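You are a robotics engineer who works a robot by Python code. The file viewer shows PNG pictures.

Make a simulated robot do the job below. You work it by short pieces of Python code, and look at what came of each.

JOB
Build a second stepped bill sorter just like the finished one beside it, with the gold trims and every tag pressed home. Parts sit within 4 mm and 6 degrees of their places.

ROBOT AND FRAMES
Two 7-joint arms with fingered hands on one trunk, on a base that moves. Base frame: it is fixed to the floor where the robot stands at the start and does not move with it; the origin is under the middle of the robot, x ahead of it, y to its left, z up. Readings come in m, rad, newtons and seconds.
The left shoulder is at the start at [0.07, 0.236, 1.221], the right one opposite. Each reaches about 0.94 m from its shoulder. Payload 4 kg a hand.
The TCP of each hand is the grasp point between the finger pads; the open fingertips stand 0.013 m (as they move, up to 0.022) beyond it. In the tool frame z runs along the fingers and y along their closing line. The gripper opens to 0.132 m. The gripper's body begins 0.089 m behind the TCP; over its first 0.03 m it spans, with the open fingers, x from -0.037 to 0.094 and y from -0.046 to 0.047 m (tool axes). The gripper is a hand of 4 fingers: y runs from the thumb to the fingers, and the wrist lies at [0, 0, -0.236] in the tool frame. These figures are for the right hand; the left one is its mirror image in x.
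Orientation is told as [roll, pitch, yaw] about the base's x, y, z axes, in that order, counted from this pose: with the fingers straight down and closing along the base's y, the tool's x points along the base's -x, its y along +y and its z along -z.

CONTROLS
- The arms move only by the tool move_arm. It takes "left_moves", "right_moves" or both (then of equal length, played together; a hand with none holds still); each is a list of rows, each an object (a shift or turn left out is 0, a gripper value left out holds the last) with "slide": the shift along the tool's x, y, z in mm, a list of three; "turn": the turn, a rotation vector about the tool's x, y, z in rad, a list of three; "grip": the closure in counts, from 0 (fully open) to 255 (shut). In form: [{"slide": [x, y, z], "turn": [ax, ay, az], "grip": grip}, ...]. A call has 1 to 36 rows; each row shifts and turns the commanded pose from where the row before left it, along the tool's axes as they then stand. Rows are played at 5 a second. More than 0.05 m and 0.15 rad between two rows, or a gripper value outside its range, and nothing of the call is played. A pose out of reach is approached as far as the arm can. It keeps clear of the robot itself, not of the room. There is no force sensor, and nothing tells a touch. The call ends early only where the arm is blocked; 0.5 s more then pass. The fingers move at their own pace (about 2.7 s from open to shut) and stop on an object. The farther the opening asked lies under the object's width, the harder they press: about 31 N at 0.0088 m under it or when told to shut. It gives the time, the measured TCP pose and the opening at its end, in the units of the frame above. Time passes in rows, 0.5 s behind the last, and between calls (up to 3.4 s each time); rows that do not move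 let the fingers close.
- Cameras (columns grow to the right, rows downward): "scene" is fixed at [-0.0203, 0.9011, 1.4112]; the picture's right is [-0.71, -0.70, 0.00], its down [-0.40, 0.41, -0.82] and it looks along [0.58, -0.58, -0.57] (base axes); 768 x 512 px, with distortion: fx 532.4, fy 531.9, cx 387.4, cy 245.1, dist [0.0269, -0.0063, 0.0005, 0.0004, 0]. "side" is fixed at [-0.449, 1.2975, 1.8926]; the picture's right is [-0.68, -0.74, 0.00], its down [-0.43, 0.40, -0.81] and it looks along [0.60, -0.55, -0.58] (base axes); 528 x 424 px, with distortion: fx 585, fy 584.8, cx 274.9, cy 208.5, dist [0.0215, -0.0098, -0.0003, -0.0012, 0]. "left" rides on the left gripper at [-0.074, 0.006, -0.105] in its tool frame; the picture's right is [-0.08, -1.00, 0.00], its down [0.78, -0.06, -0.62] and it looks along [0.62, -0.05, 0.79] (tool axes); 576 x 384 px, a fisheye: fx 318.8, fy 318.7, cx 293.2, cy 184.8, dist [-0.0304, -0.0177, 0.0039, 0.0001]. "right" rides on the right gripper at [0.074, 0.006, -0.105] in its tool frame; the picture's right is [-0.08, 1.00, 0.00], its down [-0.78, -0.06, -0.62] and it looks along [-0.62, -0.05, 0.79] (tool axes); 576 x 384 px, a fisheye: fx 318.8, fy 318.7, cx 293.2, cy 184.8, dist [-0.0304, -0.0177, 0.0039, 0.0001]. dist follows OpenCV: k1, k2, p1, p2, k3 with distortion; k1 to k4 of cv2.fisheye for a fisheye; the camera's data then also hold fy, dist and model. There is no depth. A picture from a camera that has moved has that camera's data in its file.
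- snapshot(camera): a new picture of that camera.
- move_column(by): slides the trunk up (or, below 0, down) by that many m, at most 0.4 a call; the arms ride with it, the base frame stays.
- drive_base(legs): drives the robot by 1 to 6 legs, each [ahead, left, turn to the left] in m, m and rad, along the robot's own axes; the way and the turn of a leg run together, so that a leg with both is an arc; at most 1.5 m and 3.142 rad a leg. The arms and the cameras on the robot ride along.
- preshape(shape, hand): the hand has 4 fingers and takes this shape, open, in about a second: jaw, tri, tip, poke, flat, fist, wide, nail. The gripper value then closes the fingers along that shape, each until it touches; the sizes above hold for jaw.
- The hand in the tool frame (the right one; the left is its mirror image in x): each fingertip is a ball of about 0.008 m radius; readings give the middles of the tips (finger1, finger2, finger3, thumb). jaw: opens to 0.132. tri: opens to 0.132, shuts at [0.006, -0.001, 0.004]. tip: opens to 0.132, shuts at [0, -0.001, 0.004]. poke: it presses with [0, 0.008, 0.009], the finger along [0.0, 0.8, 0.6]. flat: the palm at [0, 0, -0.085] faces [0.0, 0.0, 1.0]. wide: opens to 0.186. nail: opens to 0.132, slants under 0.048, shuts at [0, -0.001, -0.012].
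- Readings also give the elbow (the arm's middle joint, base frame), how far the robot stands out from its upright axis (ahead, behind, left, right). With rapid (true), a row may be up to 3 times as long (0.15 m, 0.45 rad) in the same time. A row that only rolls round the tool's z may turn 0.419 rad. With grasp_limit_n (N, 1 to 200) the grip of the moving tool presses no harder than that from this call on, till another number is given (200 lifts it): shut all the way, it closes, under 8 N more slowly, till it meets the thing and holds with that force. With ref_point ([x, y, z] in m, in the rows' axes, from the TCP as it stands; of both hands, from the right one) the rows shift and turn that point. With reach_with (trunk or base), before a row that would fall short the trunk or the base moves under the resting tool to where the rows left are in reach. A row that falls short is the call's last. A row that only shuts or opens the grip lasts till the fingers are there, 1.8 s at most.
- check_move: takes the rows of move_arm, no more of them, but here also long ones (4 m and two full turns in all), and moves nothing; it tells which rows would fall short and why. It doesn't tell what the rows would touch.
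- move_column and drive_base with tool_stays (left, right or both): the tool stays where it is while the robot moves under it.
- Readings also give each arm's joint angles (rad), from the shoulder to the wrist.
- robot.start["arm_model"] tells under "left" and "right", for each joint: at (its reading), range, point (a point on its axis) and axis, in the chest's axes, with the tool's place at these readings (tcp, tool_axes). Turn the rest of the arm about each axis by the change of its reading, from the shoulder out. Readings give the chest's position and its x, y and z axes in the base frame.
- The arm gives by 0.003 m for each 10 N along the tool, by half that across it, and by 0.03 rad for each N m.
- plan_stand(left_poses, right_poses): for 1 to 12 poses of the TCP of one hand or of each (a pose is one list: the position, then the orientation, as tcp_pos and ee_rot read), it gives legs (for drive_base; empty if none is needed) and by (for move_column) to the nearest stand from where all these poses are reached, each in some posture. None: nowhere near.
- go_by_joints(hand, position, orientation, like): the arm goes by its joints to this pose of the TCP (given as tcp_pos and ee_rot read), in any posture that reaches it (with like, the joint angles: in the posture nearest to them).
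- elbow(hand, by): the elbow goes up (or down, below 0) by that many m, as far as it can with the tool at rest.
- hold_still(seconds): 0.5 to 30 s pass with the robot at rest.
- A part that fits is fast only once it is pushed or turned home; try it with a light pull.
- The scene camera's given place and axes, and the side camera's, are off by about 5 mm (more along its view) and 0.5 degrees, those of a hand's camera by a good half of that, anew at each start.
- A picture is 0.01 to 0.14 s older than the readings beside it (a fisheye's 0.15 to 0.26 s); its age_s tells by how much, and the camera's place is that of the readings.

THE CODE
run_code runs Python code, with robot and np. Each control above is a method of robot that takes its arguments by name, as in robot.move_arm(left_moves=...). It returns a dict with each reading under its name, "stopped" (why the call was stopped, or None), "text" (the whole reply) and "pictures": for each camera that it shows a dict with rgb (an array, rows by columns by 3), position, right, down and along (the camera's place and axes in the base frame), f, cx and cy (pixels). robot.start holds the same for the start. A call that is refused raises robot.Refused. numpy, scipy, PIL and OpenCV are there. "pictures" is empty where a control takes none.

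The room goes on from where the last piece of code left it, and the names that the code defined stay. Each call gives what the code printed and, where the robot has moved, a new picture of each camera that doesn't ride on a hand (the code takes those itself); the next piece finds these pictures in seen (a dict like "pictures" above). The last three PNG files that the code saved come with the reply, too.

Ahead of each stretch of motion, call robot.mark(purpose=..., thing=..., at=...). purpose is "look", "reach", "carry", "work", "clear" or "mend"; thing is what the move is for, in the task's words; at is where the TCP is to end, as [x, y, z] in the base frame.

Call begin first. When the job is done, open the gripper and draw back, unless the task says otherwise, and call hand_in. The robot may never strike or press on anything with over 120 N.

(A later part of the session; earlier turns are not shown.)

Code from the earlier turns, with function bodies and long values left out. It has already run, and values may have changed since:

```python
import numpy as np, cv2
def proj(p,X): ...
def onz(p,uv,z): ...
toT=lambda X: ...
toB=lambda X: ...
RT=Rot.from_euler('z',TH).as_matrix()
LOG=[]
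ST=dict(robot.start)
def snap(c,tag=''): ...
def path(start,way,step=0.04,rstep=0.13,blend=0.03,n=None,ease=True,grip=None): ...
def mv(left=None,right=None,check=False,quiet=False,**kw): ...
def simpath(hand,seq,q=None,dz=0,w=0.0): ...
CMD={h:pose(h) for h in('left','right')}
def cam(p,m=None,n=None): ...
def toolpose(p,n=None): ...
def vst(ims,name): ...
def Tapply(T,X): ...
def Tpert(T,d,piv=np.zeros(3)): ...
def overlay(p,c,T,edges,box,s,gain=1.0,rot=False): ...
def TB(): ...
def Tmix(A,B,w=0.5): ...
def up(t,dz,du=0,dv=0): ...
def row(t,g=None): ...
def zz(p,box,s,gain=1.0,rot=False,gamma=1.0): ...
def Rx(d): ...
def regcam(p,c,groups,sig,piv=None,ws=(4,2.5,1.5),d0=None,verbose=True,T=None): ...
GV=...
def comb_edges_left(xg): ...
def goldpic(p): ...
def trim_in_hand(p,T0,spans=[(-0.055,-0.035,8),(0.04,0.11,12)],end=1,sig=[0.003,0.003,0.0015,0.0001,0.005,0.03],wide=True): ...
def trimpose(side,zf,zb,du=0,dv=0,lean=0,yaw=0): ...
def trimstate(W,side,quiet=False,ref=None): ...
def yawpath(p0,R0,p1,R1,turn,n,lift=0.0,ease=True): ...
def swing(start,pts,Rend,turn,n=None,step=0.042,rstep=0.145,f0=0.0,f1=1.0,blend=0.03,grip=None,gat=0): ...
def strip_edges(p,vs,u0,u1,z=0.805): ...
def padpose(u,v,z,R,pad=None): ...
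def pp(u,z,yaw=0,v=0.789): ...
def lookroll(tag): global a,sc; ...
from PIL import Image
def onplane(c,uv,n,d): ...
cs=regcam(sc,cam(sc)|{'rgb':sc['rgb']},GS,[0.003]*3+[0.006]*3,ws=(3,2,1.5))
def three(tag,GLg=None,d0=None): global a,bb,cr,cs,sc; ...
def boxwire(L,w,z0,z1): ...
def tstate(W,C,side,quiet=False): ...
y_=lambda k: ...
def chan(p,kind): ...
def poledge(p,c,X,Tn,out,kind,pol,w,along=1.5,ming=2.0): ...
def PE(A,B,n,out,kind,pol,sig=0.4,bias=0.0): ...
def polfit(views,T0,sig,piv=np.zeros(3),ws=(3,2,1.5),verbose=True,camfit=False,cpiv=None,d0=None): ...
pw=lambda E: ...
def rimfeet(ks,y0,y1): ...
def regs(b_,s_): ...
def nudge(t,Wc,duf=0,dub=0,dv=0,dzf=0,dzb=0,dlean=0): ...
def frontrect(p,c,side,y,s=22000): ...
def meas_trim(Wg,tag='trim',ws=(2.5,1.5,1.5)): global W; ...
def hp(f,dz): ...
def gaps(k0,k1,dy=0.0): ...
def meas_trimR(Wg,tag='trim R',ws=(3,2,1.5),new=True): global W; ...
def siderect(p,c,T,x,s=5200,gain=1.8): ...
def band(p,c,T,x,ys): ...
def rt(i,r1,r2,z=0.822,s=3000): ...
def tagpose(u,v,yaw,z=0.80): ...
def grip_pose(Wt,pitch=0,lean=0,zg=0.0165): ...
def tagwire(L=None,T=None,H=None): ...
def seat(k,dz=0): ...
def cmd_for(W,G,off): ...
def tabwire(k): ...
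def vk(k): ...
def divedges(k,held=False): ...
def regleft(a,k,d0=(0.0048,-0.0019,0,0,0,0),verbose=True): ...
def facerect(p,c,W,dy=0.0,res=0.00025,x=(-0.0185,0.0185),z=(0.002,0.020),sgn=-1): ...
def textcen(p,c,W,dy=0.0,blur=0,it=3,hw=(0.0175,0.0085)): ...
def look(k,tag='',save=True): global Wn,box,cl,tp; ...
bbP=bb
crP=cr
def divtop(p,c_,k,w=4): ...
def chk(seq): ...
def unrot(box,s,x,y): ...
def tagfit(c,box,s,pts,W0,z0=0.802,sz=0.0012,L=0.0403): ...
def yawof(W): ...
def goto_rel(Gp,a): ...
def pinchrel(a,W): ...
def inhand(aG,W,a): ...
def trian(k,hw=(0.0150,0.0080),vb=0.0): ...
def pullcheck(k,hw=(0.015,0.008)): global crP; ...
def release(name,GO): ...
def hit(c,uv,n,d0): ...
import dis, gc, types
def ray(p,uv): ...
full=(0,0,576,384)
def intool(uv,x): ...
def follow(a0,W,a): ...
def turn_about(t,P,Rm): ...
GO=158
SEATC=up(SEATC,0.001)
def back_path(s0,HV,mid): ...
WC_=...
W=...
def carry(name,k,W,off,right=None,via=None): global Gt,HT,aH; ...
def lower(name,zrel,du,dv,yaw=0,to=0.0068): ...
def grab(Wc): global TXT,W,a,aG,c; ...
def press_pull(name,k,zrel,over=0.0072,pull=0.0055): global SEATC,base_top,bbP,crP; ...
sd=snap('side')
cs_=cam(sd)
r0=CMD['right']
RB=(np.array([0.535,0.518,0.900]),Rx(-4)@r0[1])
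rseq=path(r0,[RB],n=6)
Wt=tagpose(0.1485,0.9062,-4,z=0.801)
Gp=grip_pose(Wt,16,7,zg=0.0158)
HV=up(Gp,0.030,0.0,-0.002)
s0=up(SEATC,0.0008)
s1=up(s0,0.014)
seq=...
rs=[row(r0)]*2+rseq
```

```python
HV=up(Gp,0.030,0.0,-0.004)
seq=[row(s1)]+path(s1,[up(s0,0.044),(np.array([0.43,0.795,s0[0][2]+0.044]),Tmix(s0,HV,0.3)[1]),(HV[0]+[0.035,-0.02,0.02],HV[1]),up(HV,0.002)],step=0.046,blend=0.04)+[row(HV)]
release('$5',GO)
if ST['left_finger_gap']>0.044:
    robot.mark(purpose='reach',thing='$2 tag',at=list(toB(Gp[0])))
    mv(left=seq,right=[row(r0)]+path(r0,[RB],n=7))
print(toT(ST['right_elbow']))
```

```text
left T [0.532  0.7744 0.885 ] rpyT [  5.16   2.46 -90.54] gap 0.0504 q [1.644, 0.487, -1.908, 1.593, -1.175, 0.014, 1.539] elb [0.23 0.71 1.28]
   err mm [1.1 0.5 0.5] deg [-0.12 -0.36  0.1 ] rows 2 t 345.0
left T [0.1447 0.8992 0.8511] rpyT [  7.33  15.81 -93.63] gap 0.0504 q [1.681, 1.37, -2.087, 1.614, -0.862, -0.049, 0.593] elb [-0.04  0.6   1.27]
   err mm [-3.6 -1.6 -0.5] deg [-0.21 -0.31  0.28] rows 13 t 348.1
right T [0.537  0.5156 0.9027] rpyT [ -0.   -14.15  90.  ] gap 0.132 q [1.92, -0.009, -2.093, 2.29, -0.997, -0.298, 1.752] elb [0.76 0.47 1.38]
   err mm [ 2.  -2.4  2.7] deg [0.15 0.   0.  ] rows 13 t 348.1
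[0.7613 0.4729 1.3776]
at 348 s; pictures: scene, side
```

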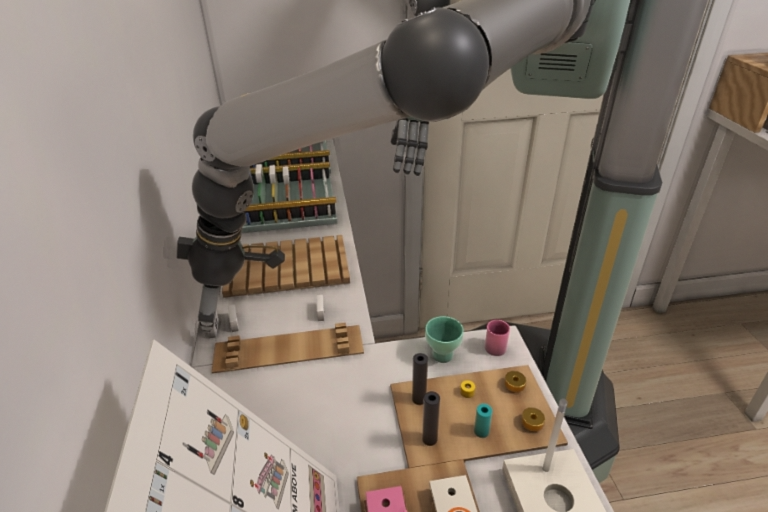

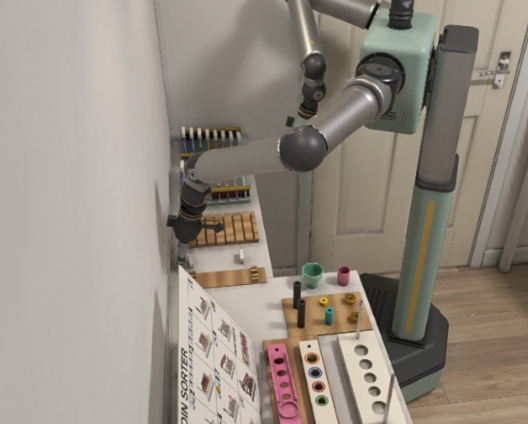

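```python
a=snap('left','hover2'); c=cam(a); bb=snap('right','newviewer'); sc=snap('scene'); print(toolpose(a)[0],ST['left_fingertips'])
Wt=tagpose(0.1485,0.9062,0,z=0.801); bx1=(190,70,430,230)
vst([overlay(a,c,[Wt],[tagwire()],bx1,5,rot=True),zz(a,bx1,5,rot=True)],'z1.png')
Image.fromarray(a['rgb']).rotate(180).resize((1152,768),Image.LANCZOS).save('z2.png')
E=sum([divedges(j) for j in range(8)],[])+GV[0][0]
overlay(bb,cam(bb),TB(),E,(150,170,470,384),5,rot=True).save('z3.png')
```

```text
[0.1431 0.8972 0.8523] [[-0.0221, 0.1009, -0.011], [0.0, 0.0326, 0.0052], [0.0226, 0.1022, -0.0119], [0.0, -0.0343, 0.0041]]
at 348 s; pictures: z1.png, z2.png, z3.png
```

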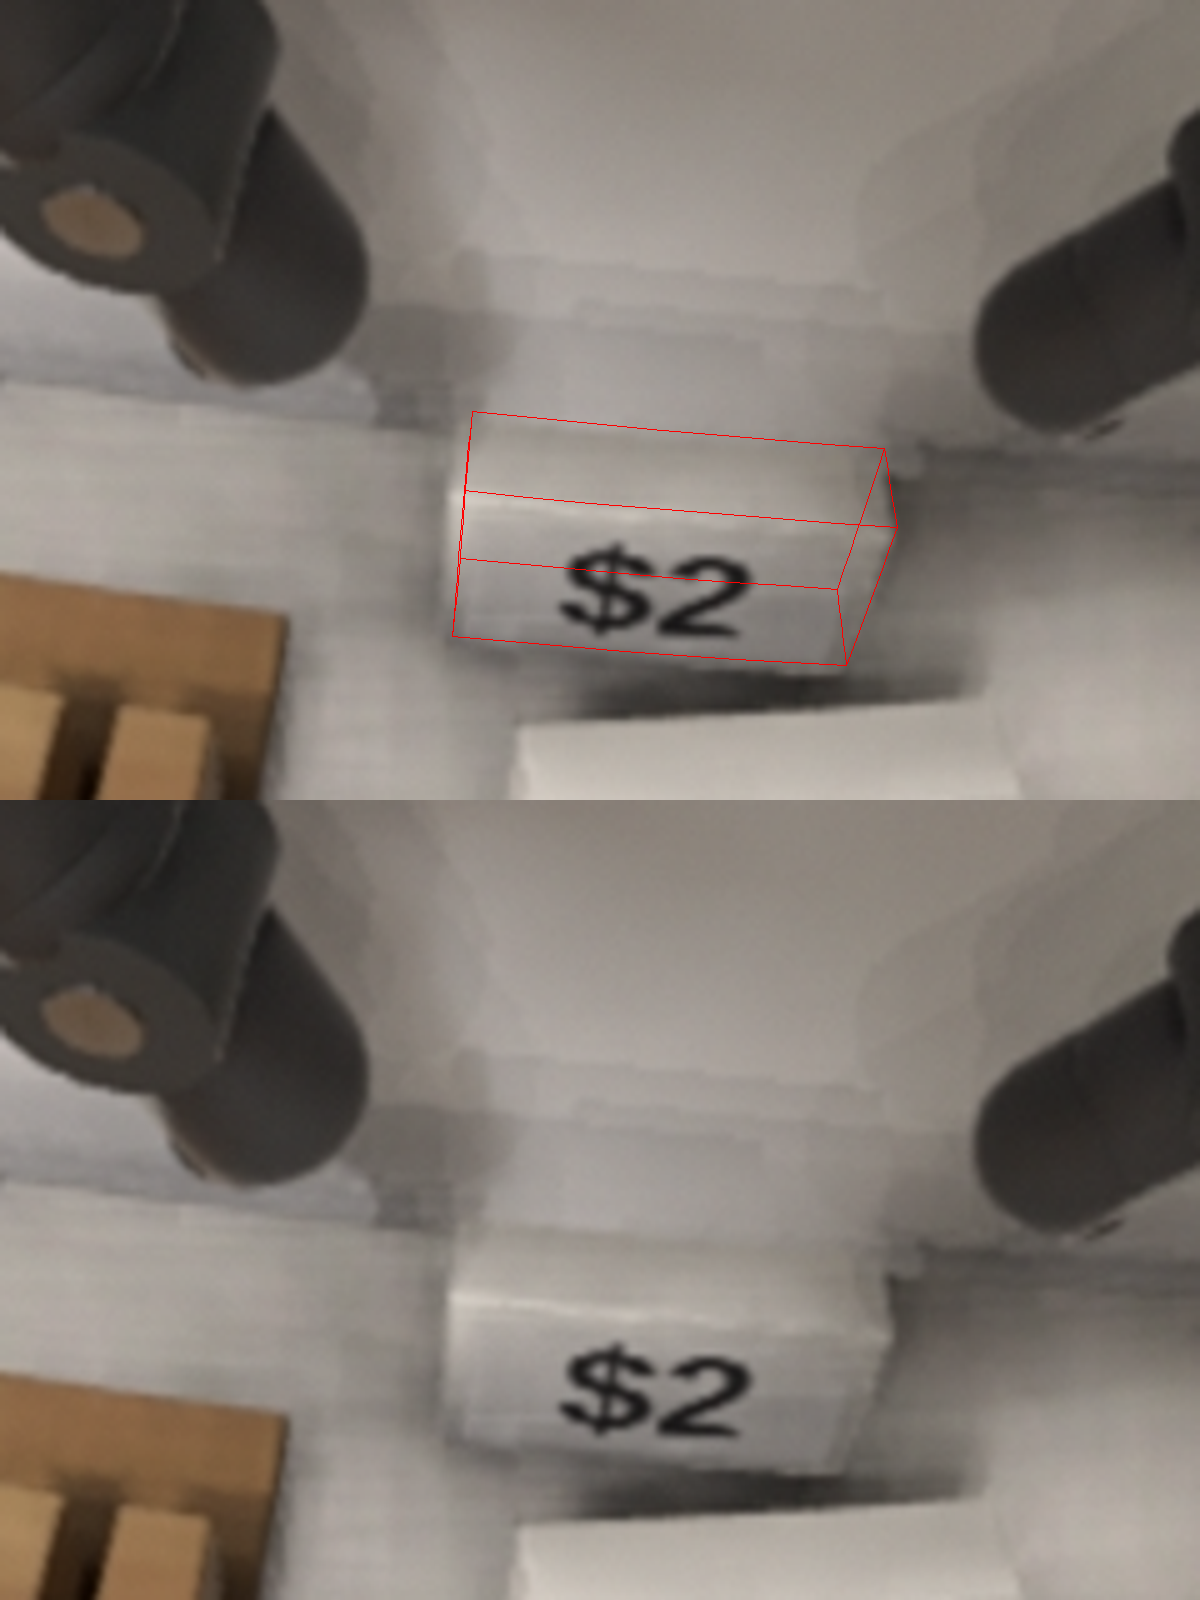

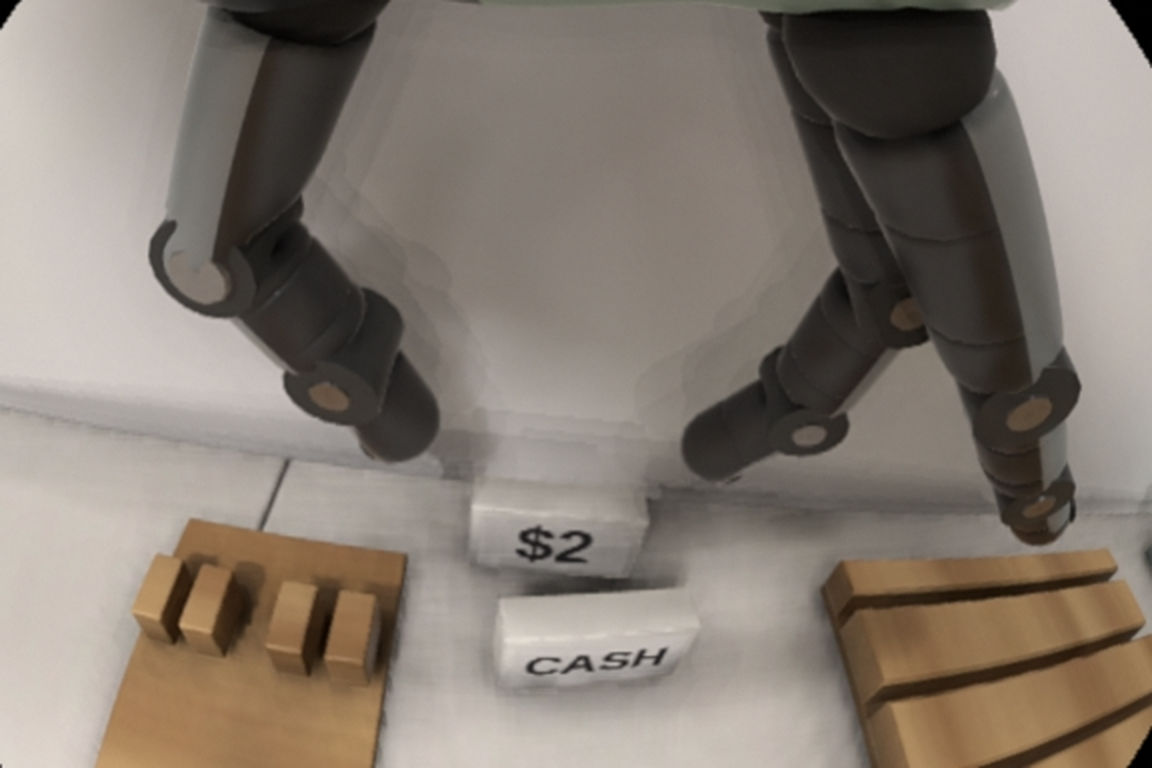

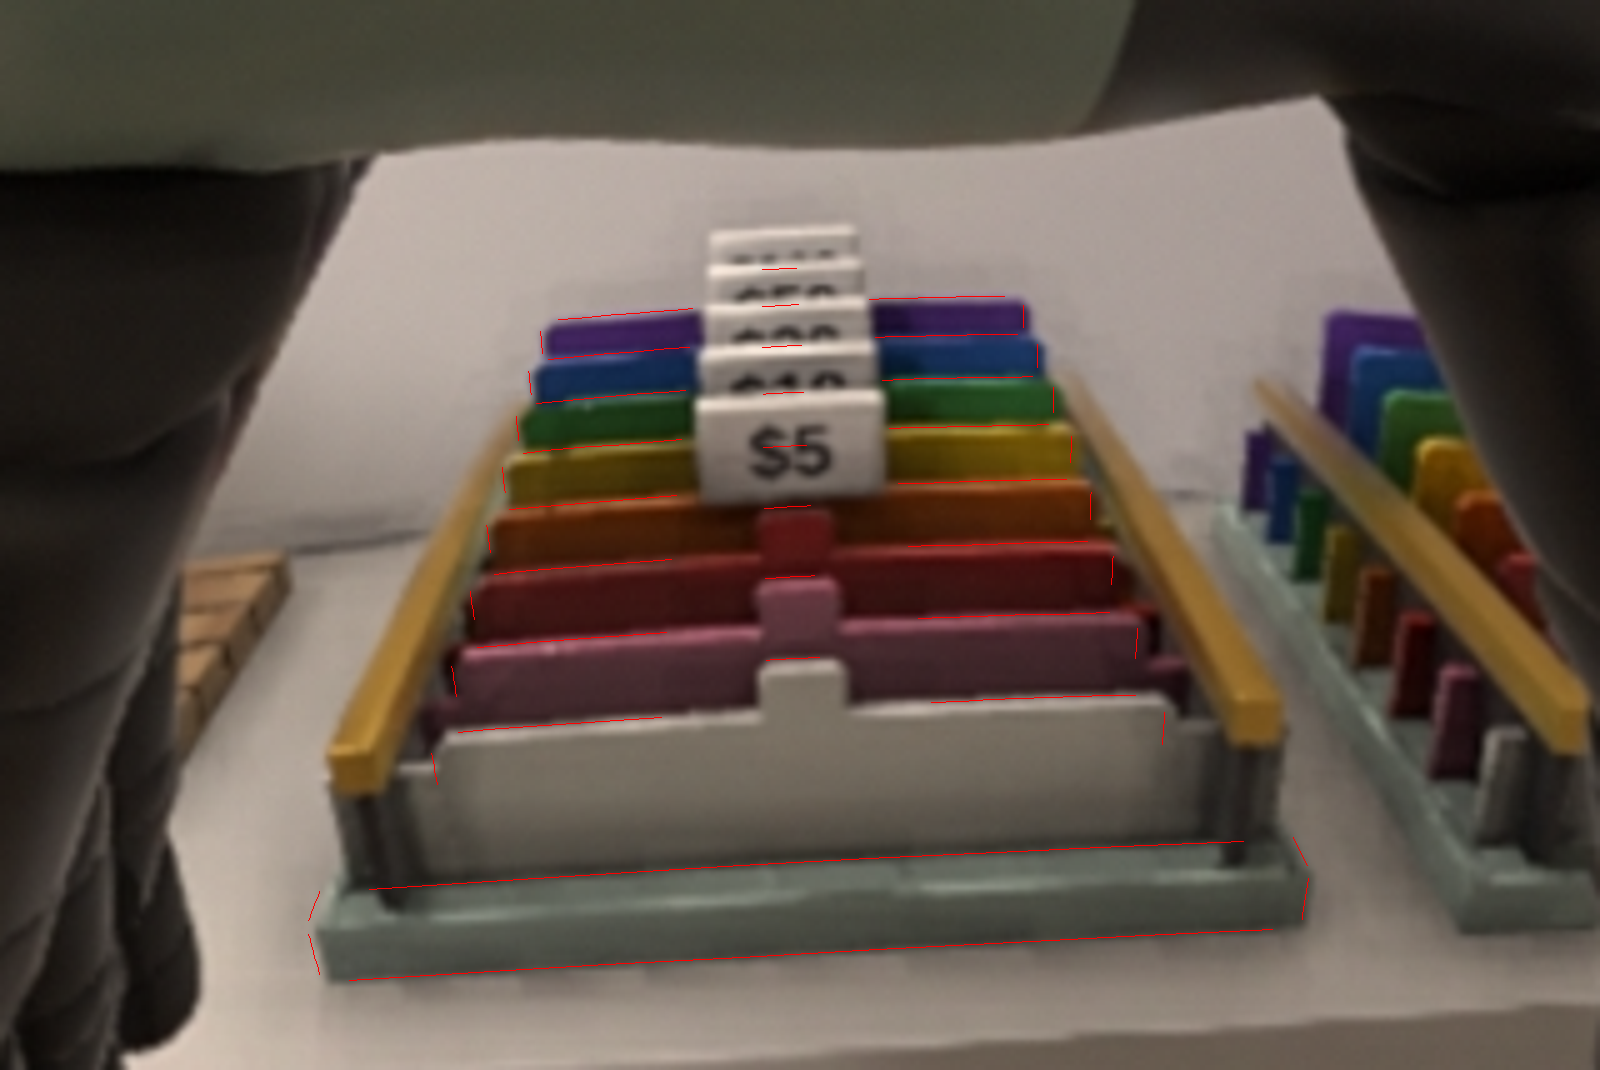

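```python
Ediv=[e for j in range(8) for e in divedges(j,held=True)]
VCAM=regcam(bb,cam(bb),[(GV[0][0],'edge',0.4),(Ediv,'edge',0.8)],[0.003]*3+[0.004]*3,piv=seat(2)[0],ws=(3,2,1.5)); b4=bb
def vreg(p): return regcam(p,{k:v for k,v in VCAM.items()}|{'rgb':p['rgb']},GV,[0.0004]*3+[0.0007]*3,ws=(2.5,1.5,1.5),verbose=False)
cr=vreg(bb); print(np.round(cr['d']*1000,2),[divtop(bb,cr,k,2) for k in range(8)],textcen(bb,cr,seat(3),0,0,hw=(0.012,0.008))[0])
W2t=tagfit(c,bx1,5,dict(tfl=(450,495),tfr=(890,535),bfr=(843,673),bfl=(446,642)),Wt,L=0.041,z0=0.801)
zt=W2t[0][2]
WC_=tagfit(c,full,2,dict(tbl=(501,600),tbr=(688,587),tfr=(698,626),tfl=(498,643),bfl=(502,689),bfr=(683,676)),WC_,z0=zt,sz=0.0005,L=0.041)
print('wall foot',[np.round(onz(c,unrot(full,2,*p),zt)[0],4) for p in((100,425),(400,474),(750,497),(1000,512))])
print('rack corner top',onz(c,unrot(full,2,843,562),zt+0.02),'foot',onz(c,unrot(full,2,822,592),zt),'board corner',onz(c,unrot(full,2,407,553),zt+0.003))
Gp=grip_pose(tagpose(W2t[0][0],W2t[0][1],yawof(W2t)-4,zt),16,7,zg=0.0158)
for nm,X in dict(back_open=(0.0226,0.1022,-0.0119),back_shut=(0.023,0.092,-0.003),front_shut=(-0.023,0.092,-0.003),thumb=(0,-0.0343,0.004),block=(0.048,0,-0.11),block2=(0.048,-0.03,-0.11)).items(): print(nm,np.round(Tapply(Gp,np.array(X)),4))
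```

```text
cam 354 d [-1.47  1.75 -0.73  1.1   0.44  0.27]
     edge [-0.1, -0.1, -0.6, 1.1, -0.7, 1.9] n 50
     edge [-0.4, -0.8, 0.4, 0.4, -0.3, -0.3, 0.3, 0.4, -0.3, -0.2, 0.4, -1.3, -0.3, -0.6, 0.2, 0.2, -0.2, -0.0, 0.3, 0.2, -0.1, -0.2, 0.1, 0.7, -0.1, -0.1, 0.1, 0.1, 1.1, -0.2, -1.1, 0.1] n 171
[-0.14 -0.22  0.26  0.09  0.1   0.11] [array([0.54, 0.67]), array([0.62, 0.53]), array([0.69, 0.66]), array([0.76, 0.62]), array([0.7 , 0.55]), array([0.67, 0.12]), array([0.12, 0.3 ]), array([-1.45, -1.63])] [-0.0011  0.011 ]
[ 0.1476  0.9045 -0.4028  0.8018] rms px 0.41
[0.1552 0.8716 7.9235 0.8022] rms px 2.06
wall foot [array([-0.0042,  0.9318,  0.8018]), array([0.1044, 0.9294, 0.8018]), array([0.211 , 0.9326, 0.8018]), array([0.3255, 0.9295, 0.8018])]
rack corner top [[0.2198 0.8897 0.8218]] foot [[0.2251 0.8951 0.8018]] board corner [[0.1112 0.8985 0.8048]]
back_open [0.2482 0.9105 0.852 ]
back_shut [0.2394 0.9143 0.8425]
front_shut [0.236  0.8702 0.8298]
thumb [0.1141 0.908  0.8146]
block [0.1352 0.9202 0.9407]
block2 [0.1056 0.9235 0.9371]
at 348 s; pictures: none, as the robot has not moved
```

```python
def three(tag,GLg=None,d0=None):
    global a,bb,sc,cr,cs
    a=snap('left',tag); bb=snap('right',tag); sc=snap('scene',tag); cr=vreg(bb); print(' viewer',np.round(cr['d']*1000,2))
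def pullcheck(k,hw=(0.015,0.008)):
    global crP
    three('pull'); crP=vreg(bbP)
    t0=textcen(bbP,crP,seat(k),0,0,hw=hw)[0]; t1=textcen(bb,cr,seat(k,0.003),0,0,hw=hw)[0]+[0,0.003]
    print('print pressed',np.round(t0*1000,2),'pulled',np.round(t1*1000,2),'divider before',base_top,'pressed',divtop(bbP,crP,k,2),'pulled',divtop(bb,cr,k,4))
    uv=proj(cr,seat(k,0.003)[0][None])[0]; x,y=int(uv[0]),int(uv[1]); h=int(95*0.4/np.linalg.norm(cr['position']-seat(k)[0])); b=(x-h,y-h*2//5,x+h,y+h*2//5)
    s=1400/(2*h); vst([zz(bbP,b,s,1.3,True),zz(bb,b,s,1.3,True)],'z2.png')
a0=a; Wc=W2t; Gp=grip_pose(tagpose(W2t[0][0],W2t[0][1],yawof(W2t)-4,zt),17,7,zg=0.0158); GC=goto_rel(Gp,a); GC=up(GC,0,-0.001,-0.0007); print(Gp[0],GC[0],CMD['left'][0])
mv(left=[row((up(GC,0.021,0,-0.002)[0],Tmix(CMD['left'],GC,0.6)[1])),row(up(GC,0.008,0,-0.0003)),row(up(GC,0.001)),row(GC)])
```

```text
[0.1473 0.9031 0.8224] [0.1515 0.906  0.8218] [0.1483 0.9008 0.8516]
left T [0.1501 0.9035 0.8206] rpyT [  7.22  16.67 -93.97] gap 0.0504 q [1.597, 1.325, -2.101, 1.573, -0.754, -0.061, 0.593] elb [-0.03  0.6   1.26]
   err mm [-1.4 -2.5 -1.2] deg [-0.34 -0.19  0.37] rows 4 t 349.1
at 349 s; pictures: scene, side
```

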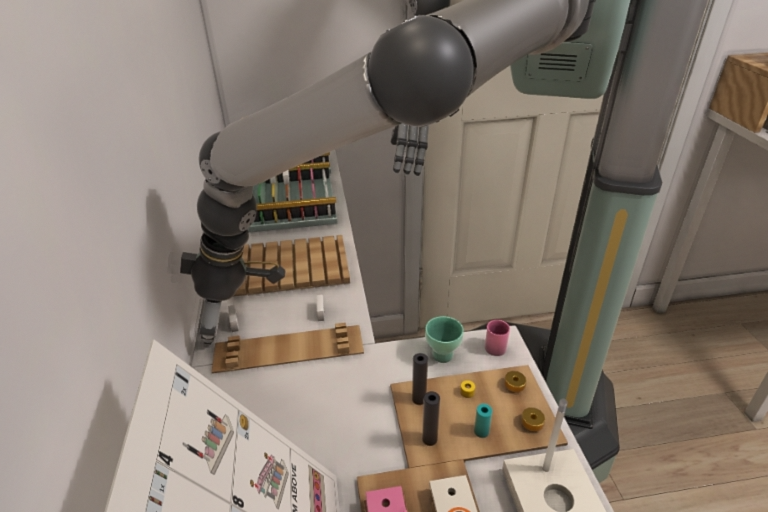

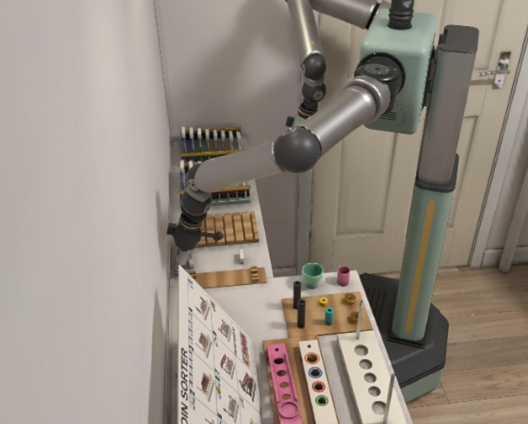

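```python
grab(Wc)
```

```text
[0.1491 0.9021 0.8215]
shift [ 1.46 -0.74] text [-0.39  9.93]
pinch centre in the tag frame [ 0.3 -0.3 14.8]
left T [0.1503 0.9038 0.8208] rpyT [  7.22  16.67 -93.97] gap 0.0374 q [1.599, 1.325, -2.101, 1.573, -0.752, -0.061, 0.593] elb [-0.03  0.6   1.26]
   err mm [-1.2 -2.2 -1. ] deg [-0.34 -0.19  0.37] rows 1 t 350.2
[[-0.0224, 0.0956, -0.0062], [0.0002, 0.0235, 0.0053], [0.0226, 0.0979, -0.0085], [-0.0002, -0.0286, 0.0024]]
shift [1.79 0.33] text [-0.39  9.93]
pinch centre in the tag frame [ 0.1 -1.1 15.1]
at 350 s; pictures: scene, side, z1.png
```

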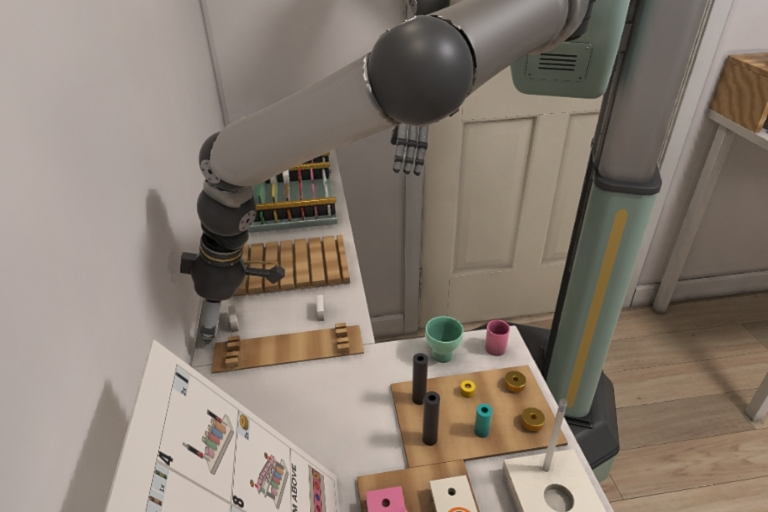

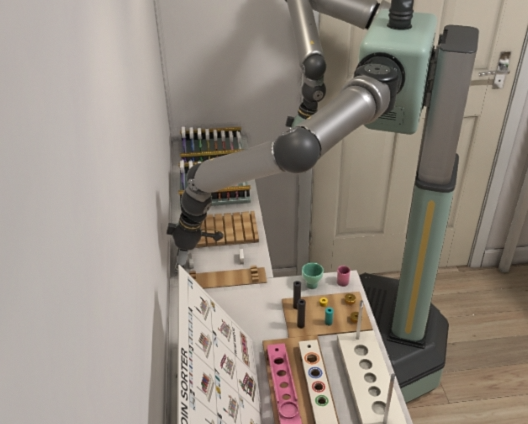

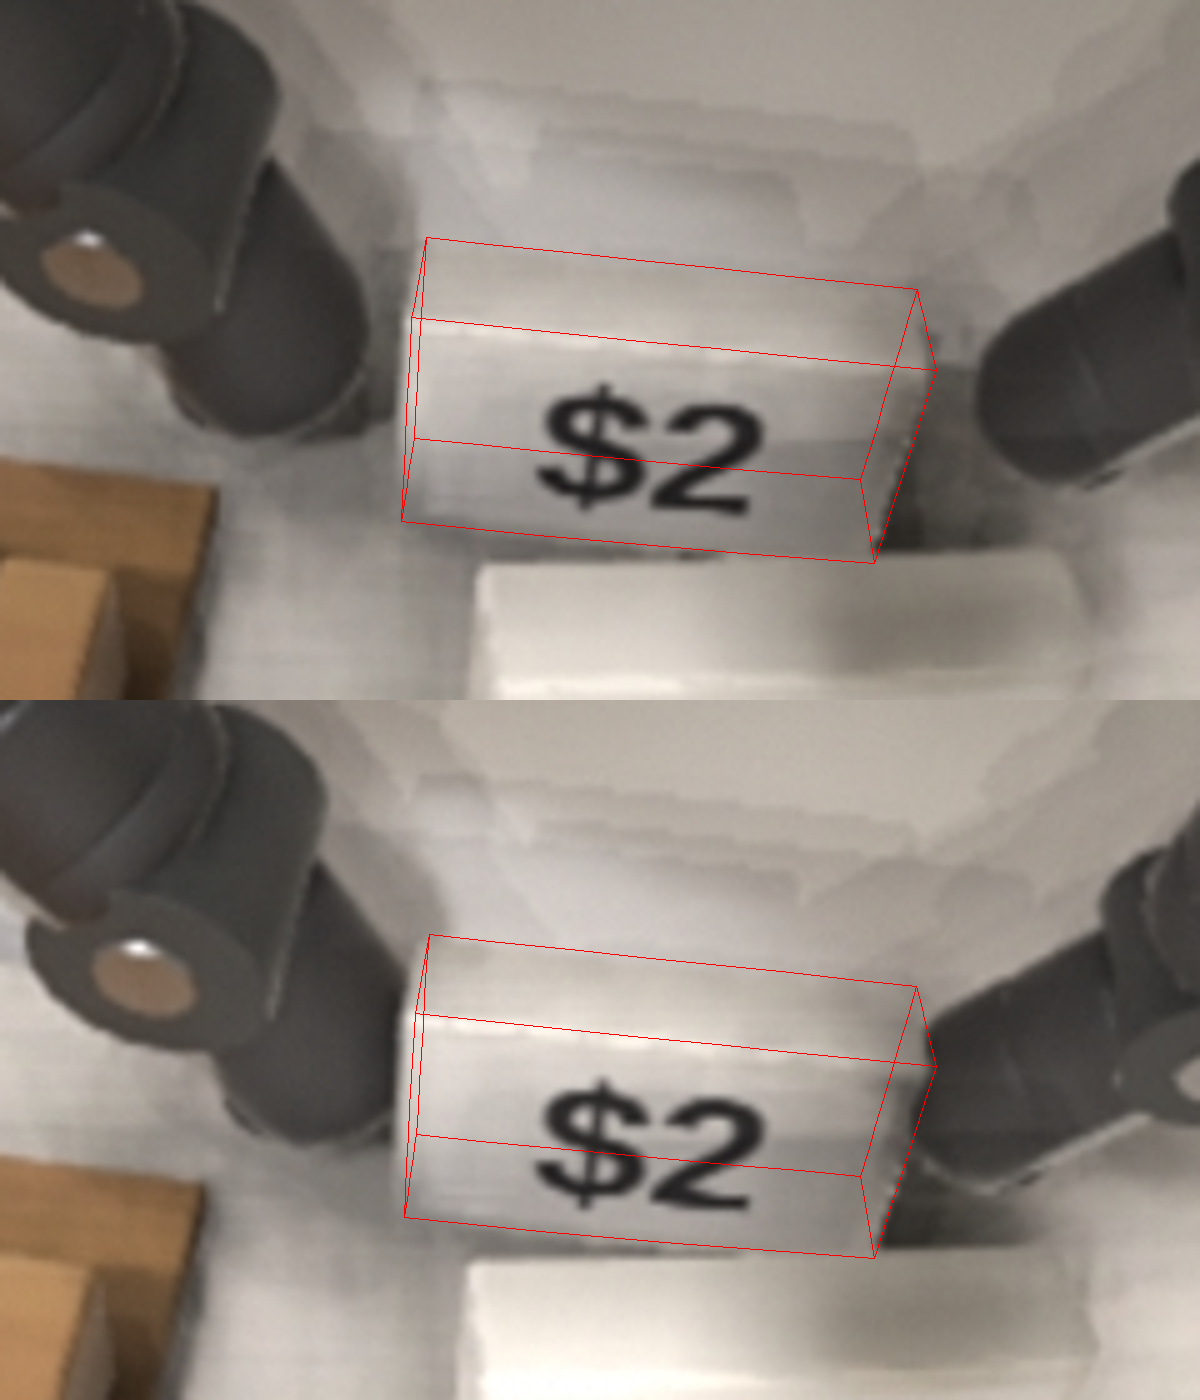

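```python
W=Tpert(W,np.array([-0.0005,0,0,0,0,0]))
carry('$2',2,W,(0.0022,-0.0026,-0.0003),via=0.778)
```

```text
[0.5313 0.7431 0.892 ] [16.5 -7.8 -5.3]
15 every row is in reach
[[0.151 0.906 0.834]
 [0.156 0.906 0.854]
 [0.181 0.894 0.874]
 [0.217 0.874 0.882]
 [0.253 0.854 0.89 ]
 [0.289 0.834 0.897]
 [0.324 0.814 0.905]
 [0.36  0.795 0.913]
 [0.397 0.777 0.918]
 [0.437 0.765 0.918]
 [0.477 0.754 0.917]
 [0.516 0.744 0.914]
 [0.531 0.743 0.901]
 [0.531 0.743 0.894]
 [0.531 0.743 0.892]]
left T [0.5315 0.7423 0.8916] rpyT [  7.45  16.44 -93.92] gap 0.0374 q [1.667, 0.517, -1.939, 1.904, -1.155, -0.333, 1.707] elb [0.22 0.71 1.29]
   err mm [ 0.3 -0.8 -0.4] deg [-0.32 -0.22  0.3 ] rows 15 t 353.6
at 354 s; pictures: scene, side
```

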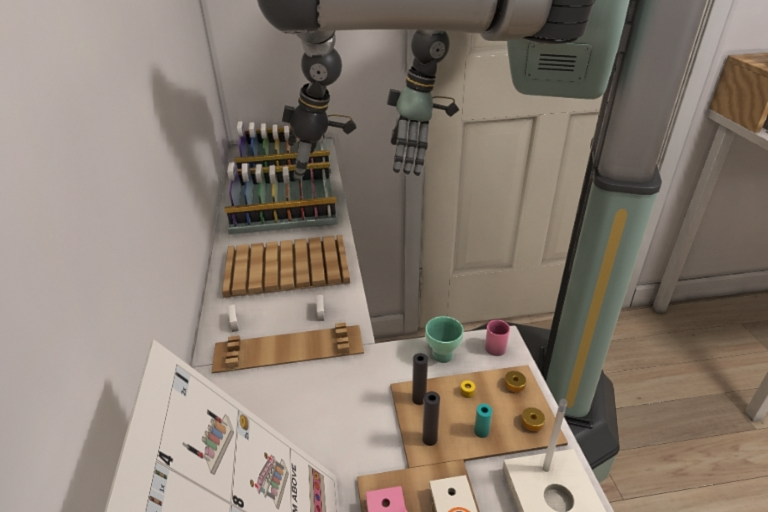

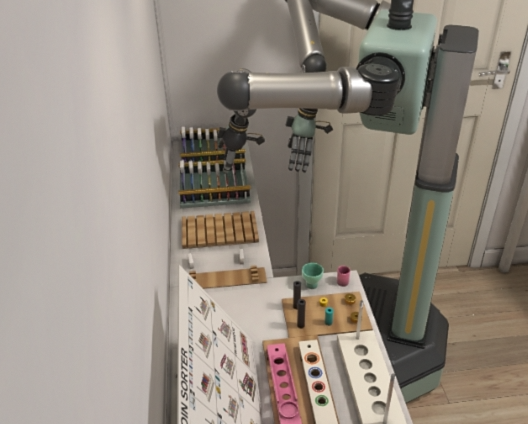

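```python
TXT=np.array([-0.0004,0.0112]); rel=look(2); W2,rel2=trian(2,vb=-0.0001,hw=(0.012,0.008))
```

```text
viewer [-0.07 -0.01  0.56  0.44  0.07  0.03]
left d [ 2.3 -2.5 -1.3  6.7  3.  -0.5] rel mm [-0.6  -0.79 14.15] deg [ 0.14 -0.09  0.27]
text left [-1.03 11.06] viewer [-1.62 12.48] seen-cmd [ 1.6 -3.4 -1.5]
triangulated rel [-1.53 -3.17 16.11] viewer x - left x -0.27 div top in viewer [0.6  0.85] in left [-0.01 -0.1 ]
at 354 s; pictures: z1.png
```

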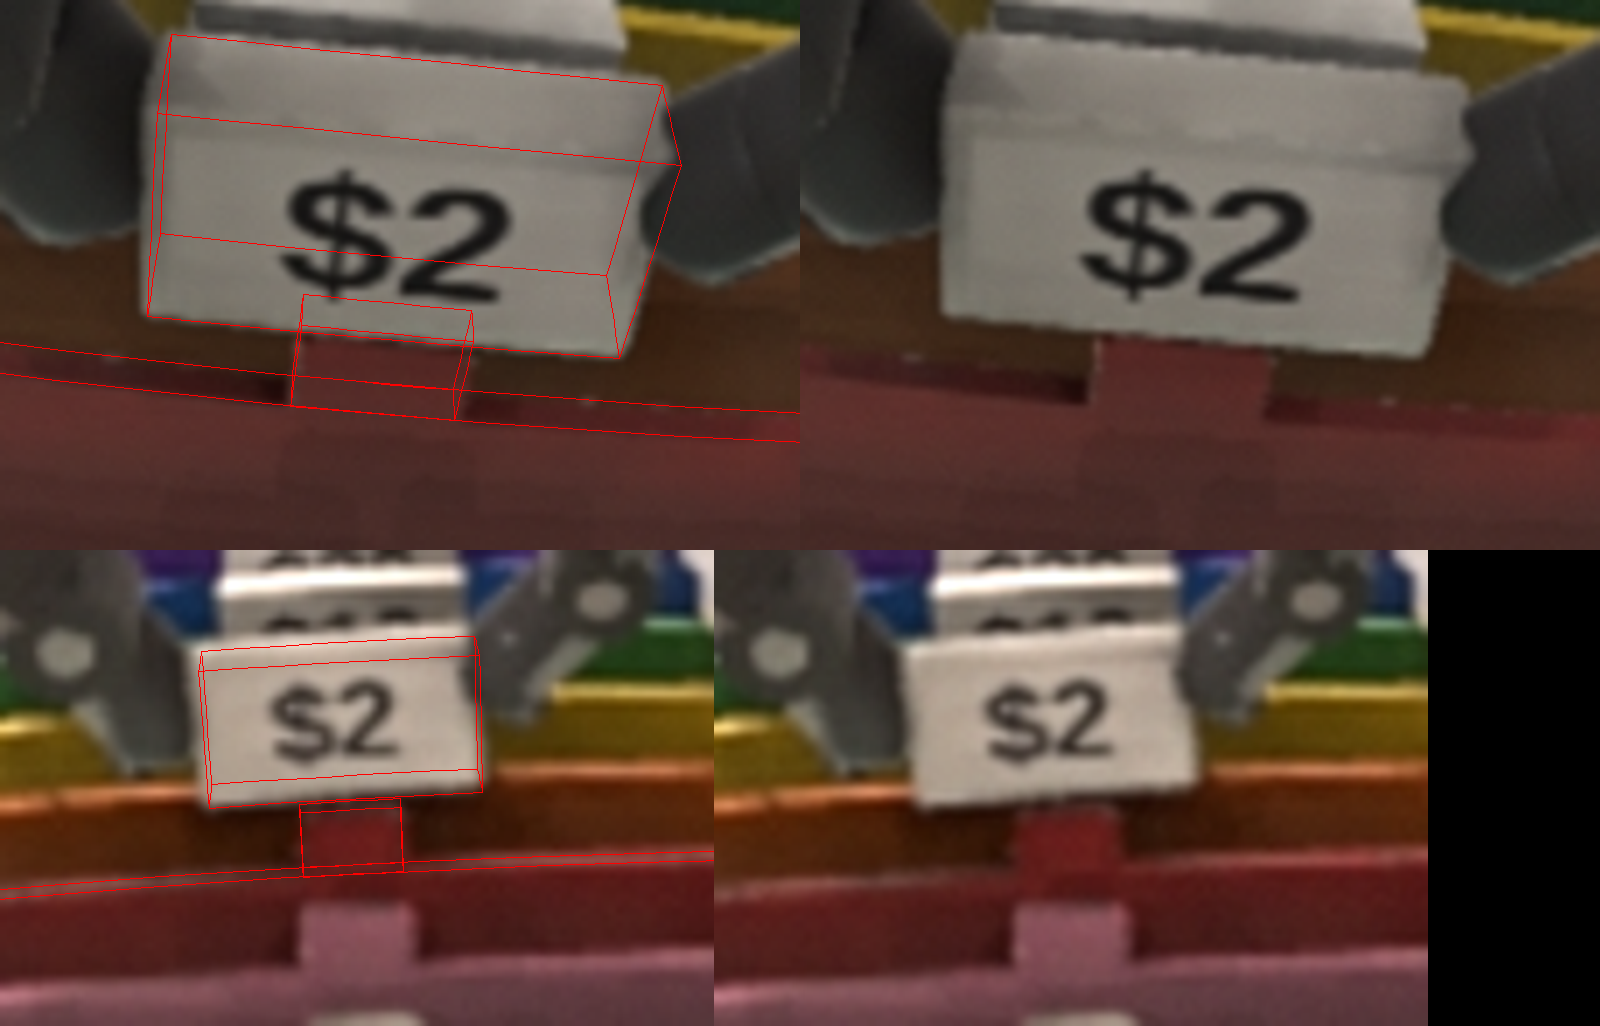

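```python
s0=CMD['left']; t1=up(s0,-0.0022,0.0005,0.0023)
robot.mark(purpose='carry',thing='$2 tag',at=list(toB(t1[0])))
mv(left=[row(up(t1,0.0008)),row(t1)])
```

```text
left T [0.5316 0.7447 0.89  ] rpyT [  7.51  16.44 -93.92] gap 0.0374 q [1.663, 0.517, -1.939, 1.895, -1.15, -0.333, 1.698] elb [0.22 0.71 1.29]
   err mm [-0.2 -0.7  0.2] deg [-0.33 -0.28  0.28] rows 2 t 354.2
at 354 s; pictures: scene, side
```

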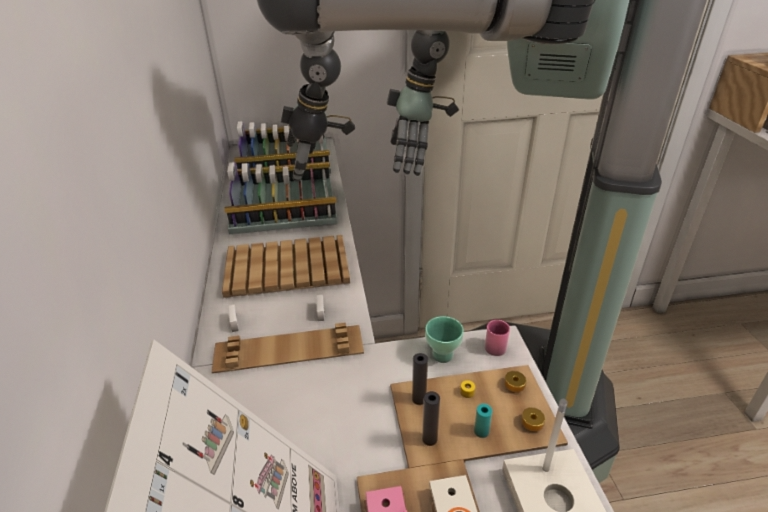

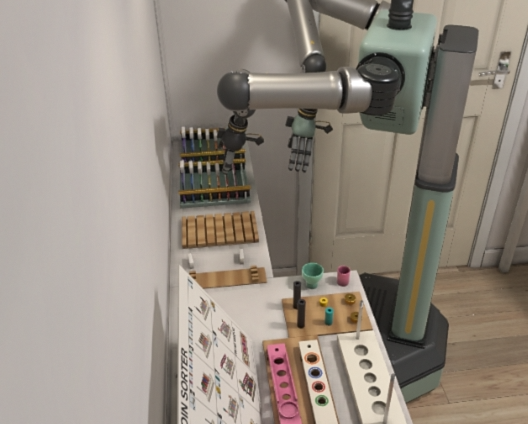

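```python
rel=look(2); W2,rel2=trian(2,vb=-0.0002,hw=(0.012,0.008))
```

```text
viewer [-0.19 -0.03  0.51  0.39  0.22  0.09]
left d [ 4.  -2.8 -1.7  3.8  1.9 -2.3] rel mm [ 0.6   0.76 12.69] deg [-0.06 -0.25  0.23]
text left [-1.02 11.06] viewer [-1.79 12.19] seen-cmd [ 2.2 -4.1 -0.7]
triangulated rel [-0.23 -0.9  14.03] viewer x - left x -0.55 div top in viewer [0.8  0.99] in left [-0.07 -0.1 ]
at 354 s; pictures: z1.png
```

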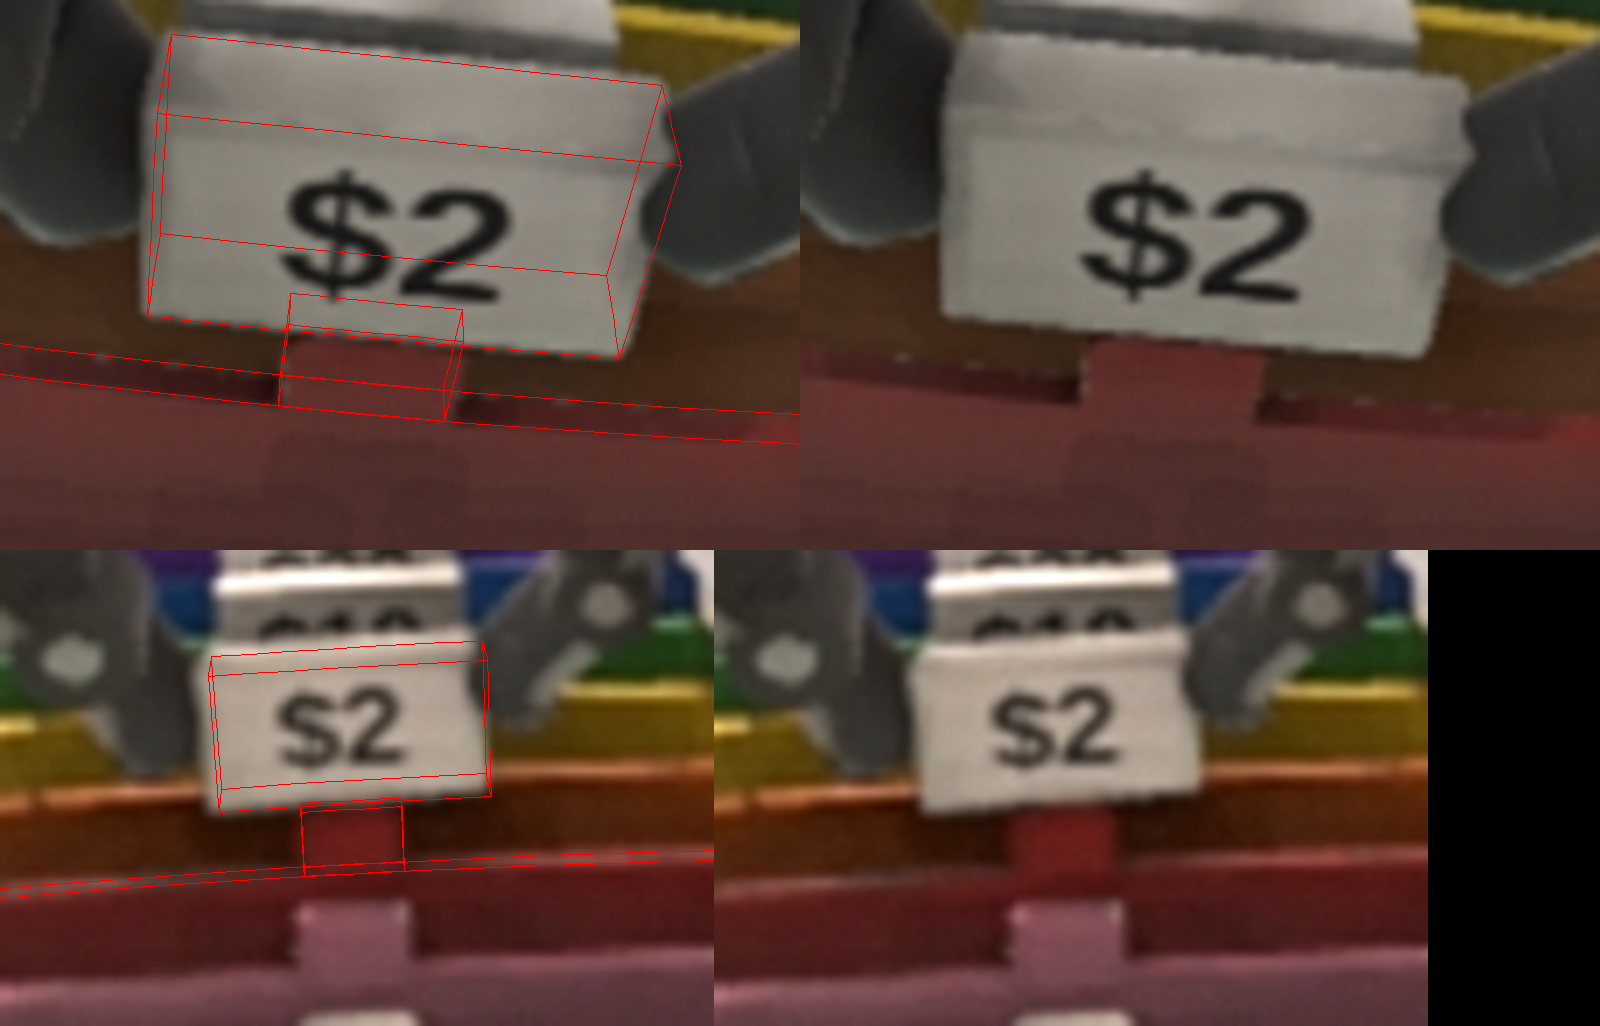

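```python
lower('$2',0.0134,-0.0005,0.0002,to=0.007)
```

```text
left T [0.5319 0.7446 0.8862] rpyT [  7.56  16.73 -93.86] gap 0.0373 q [1.655, 0.517, -1.943, 1.888, -1.143, -0.342, 1.691] elb [0.22 0.72 1.28]
   err mm [ 0.6 -0.9  2.8] deg [-0.04 -0.35  0.32] rows 3 t 355.2
at 355 s; pictures: scene, side
```

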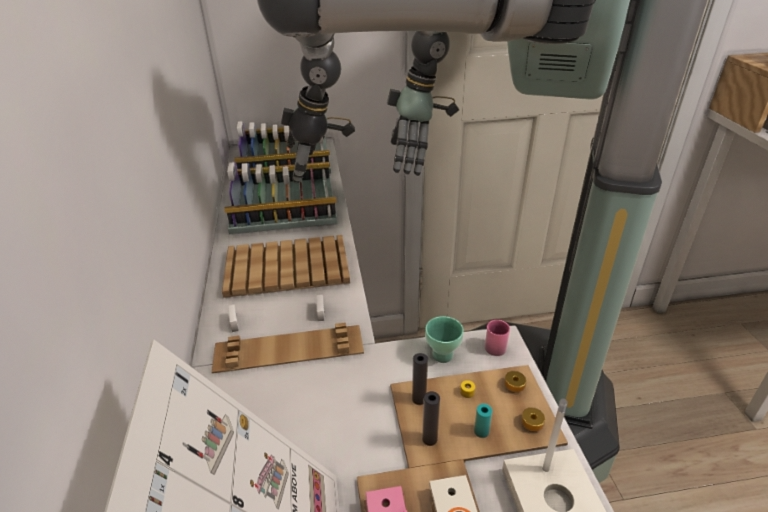

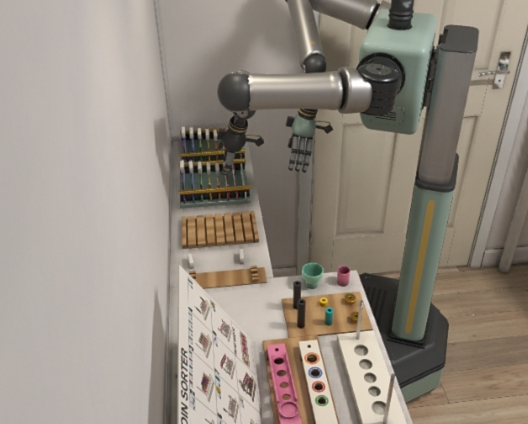

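```python
rel=look(2); W2,rel2=trian(2,vb=-0.0002,hw=(0.012,0.008))
```

```text
viewer [-0.25 -0.06  0.48  0.35  0.2   0.18]
left d [ 4.4 -3.6  2.3  1.9  1.7 -3.1] rel mm [ 1.72  0.17 11.8 ] deg [ 0.01 -0.31  0.1 ]
text left [-0.92 11.81] viewer [-3.29 10.09] seen-cmd [ 3.8 -5.   4.8]
triangulated rel [1.68 3.77 9.26] viewer x - left x -2.87 div top in viewer [-0.13  0.12] in left [-0.16 -0.28]
at 355 s; pictures: z1.png
```

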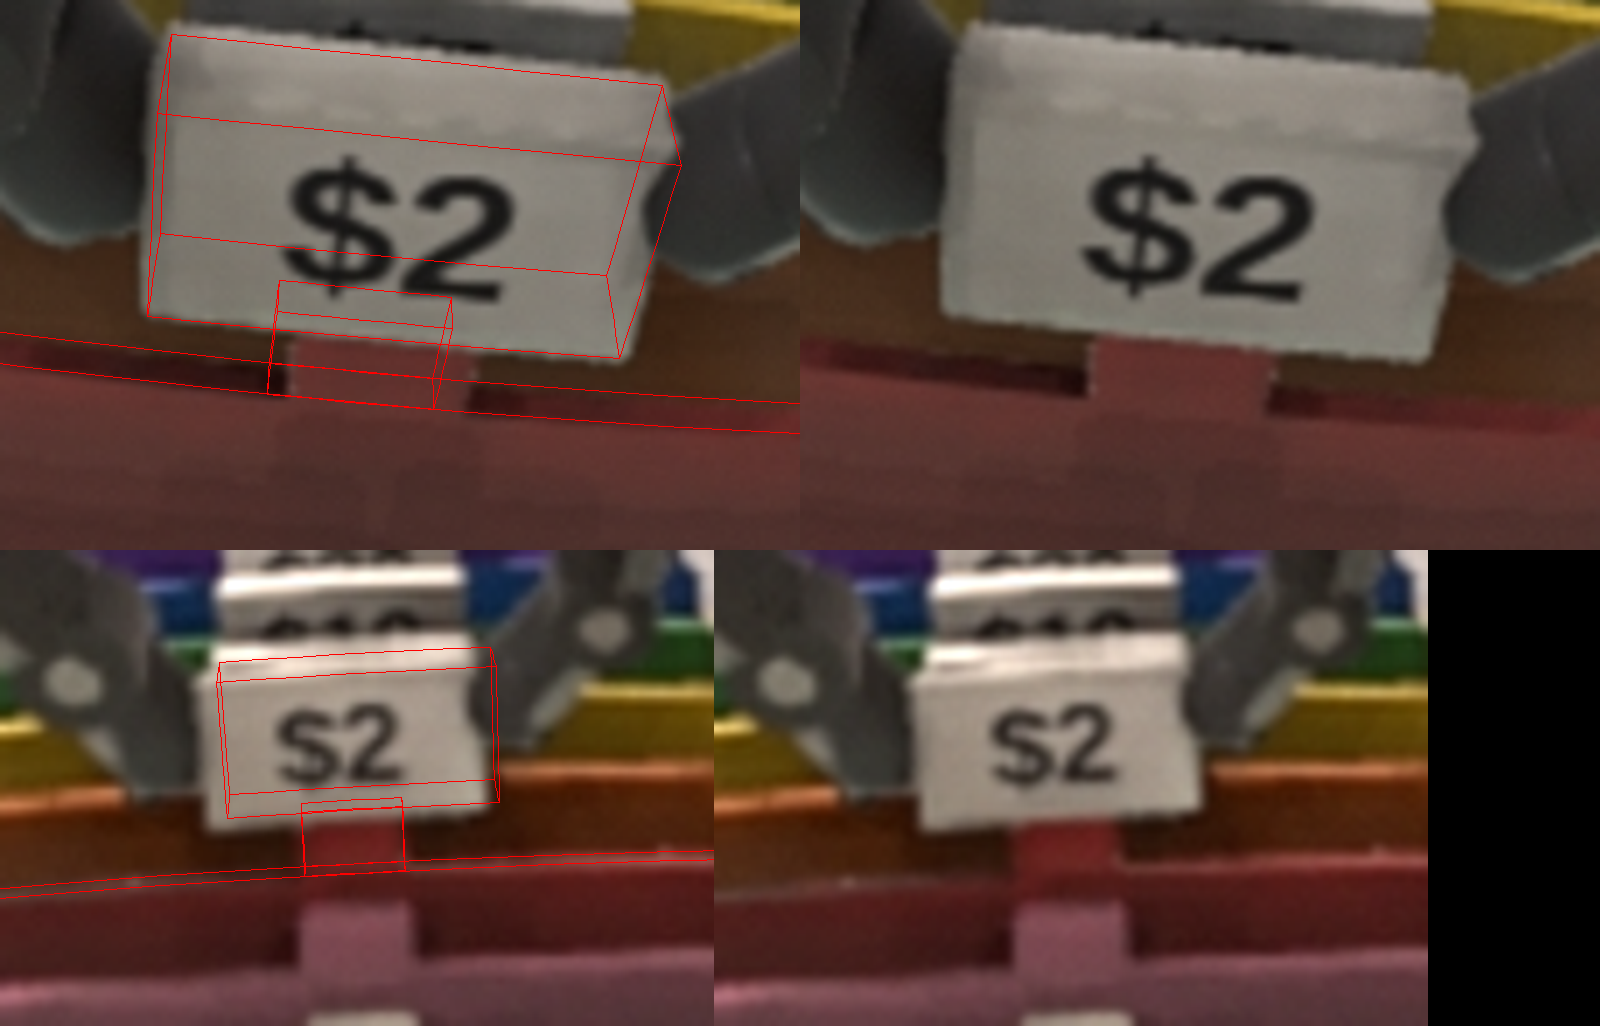

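```python
s0=CMD['left']
t1=up(s0,0.0058,0.0,-0.0011)
robot.mark(purpose='mend',thing='$2 tag',at=list(toB(t1[0])))
mv(left=[row(up(s0,0.0054)),row(t1),row(t1)])
```

```text
left T [0.5318 0.7434 0.8901] rpyT [  7.51  16.5  -93.92] gap 0.0373 q [1.658, 0.515, -1.937, 1.895, -1.152, -0.337, 1.7] elb [0.22 0.71 1.29]
   err mm [ 0.5 -1.1  0.9] deg [-0.27 -0.28  0.28] rows 3 t 355.8
at 356 s; pictures: scene, side
```

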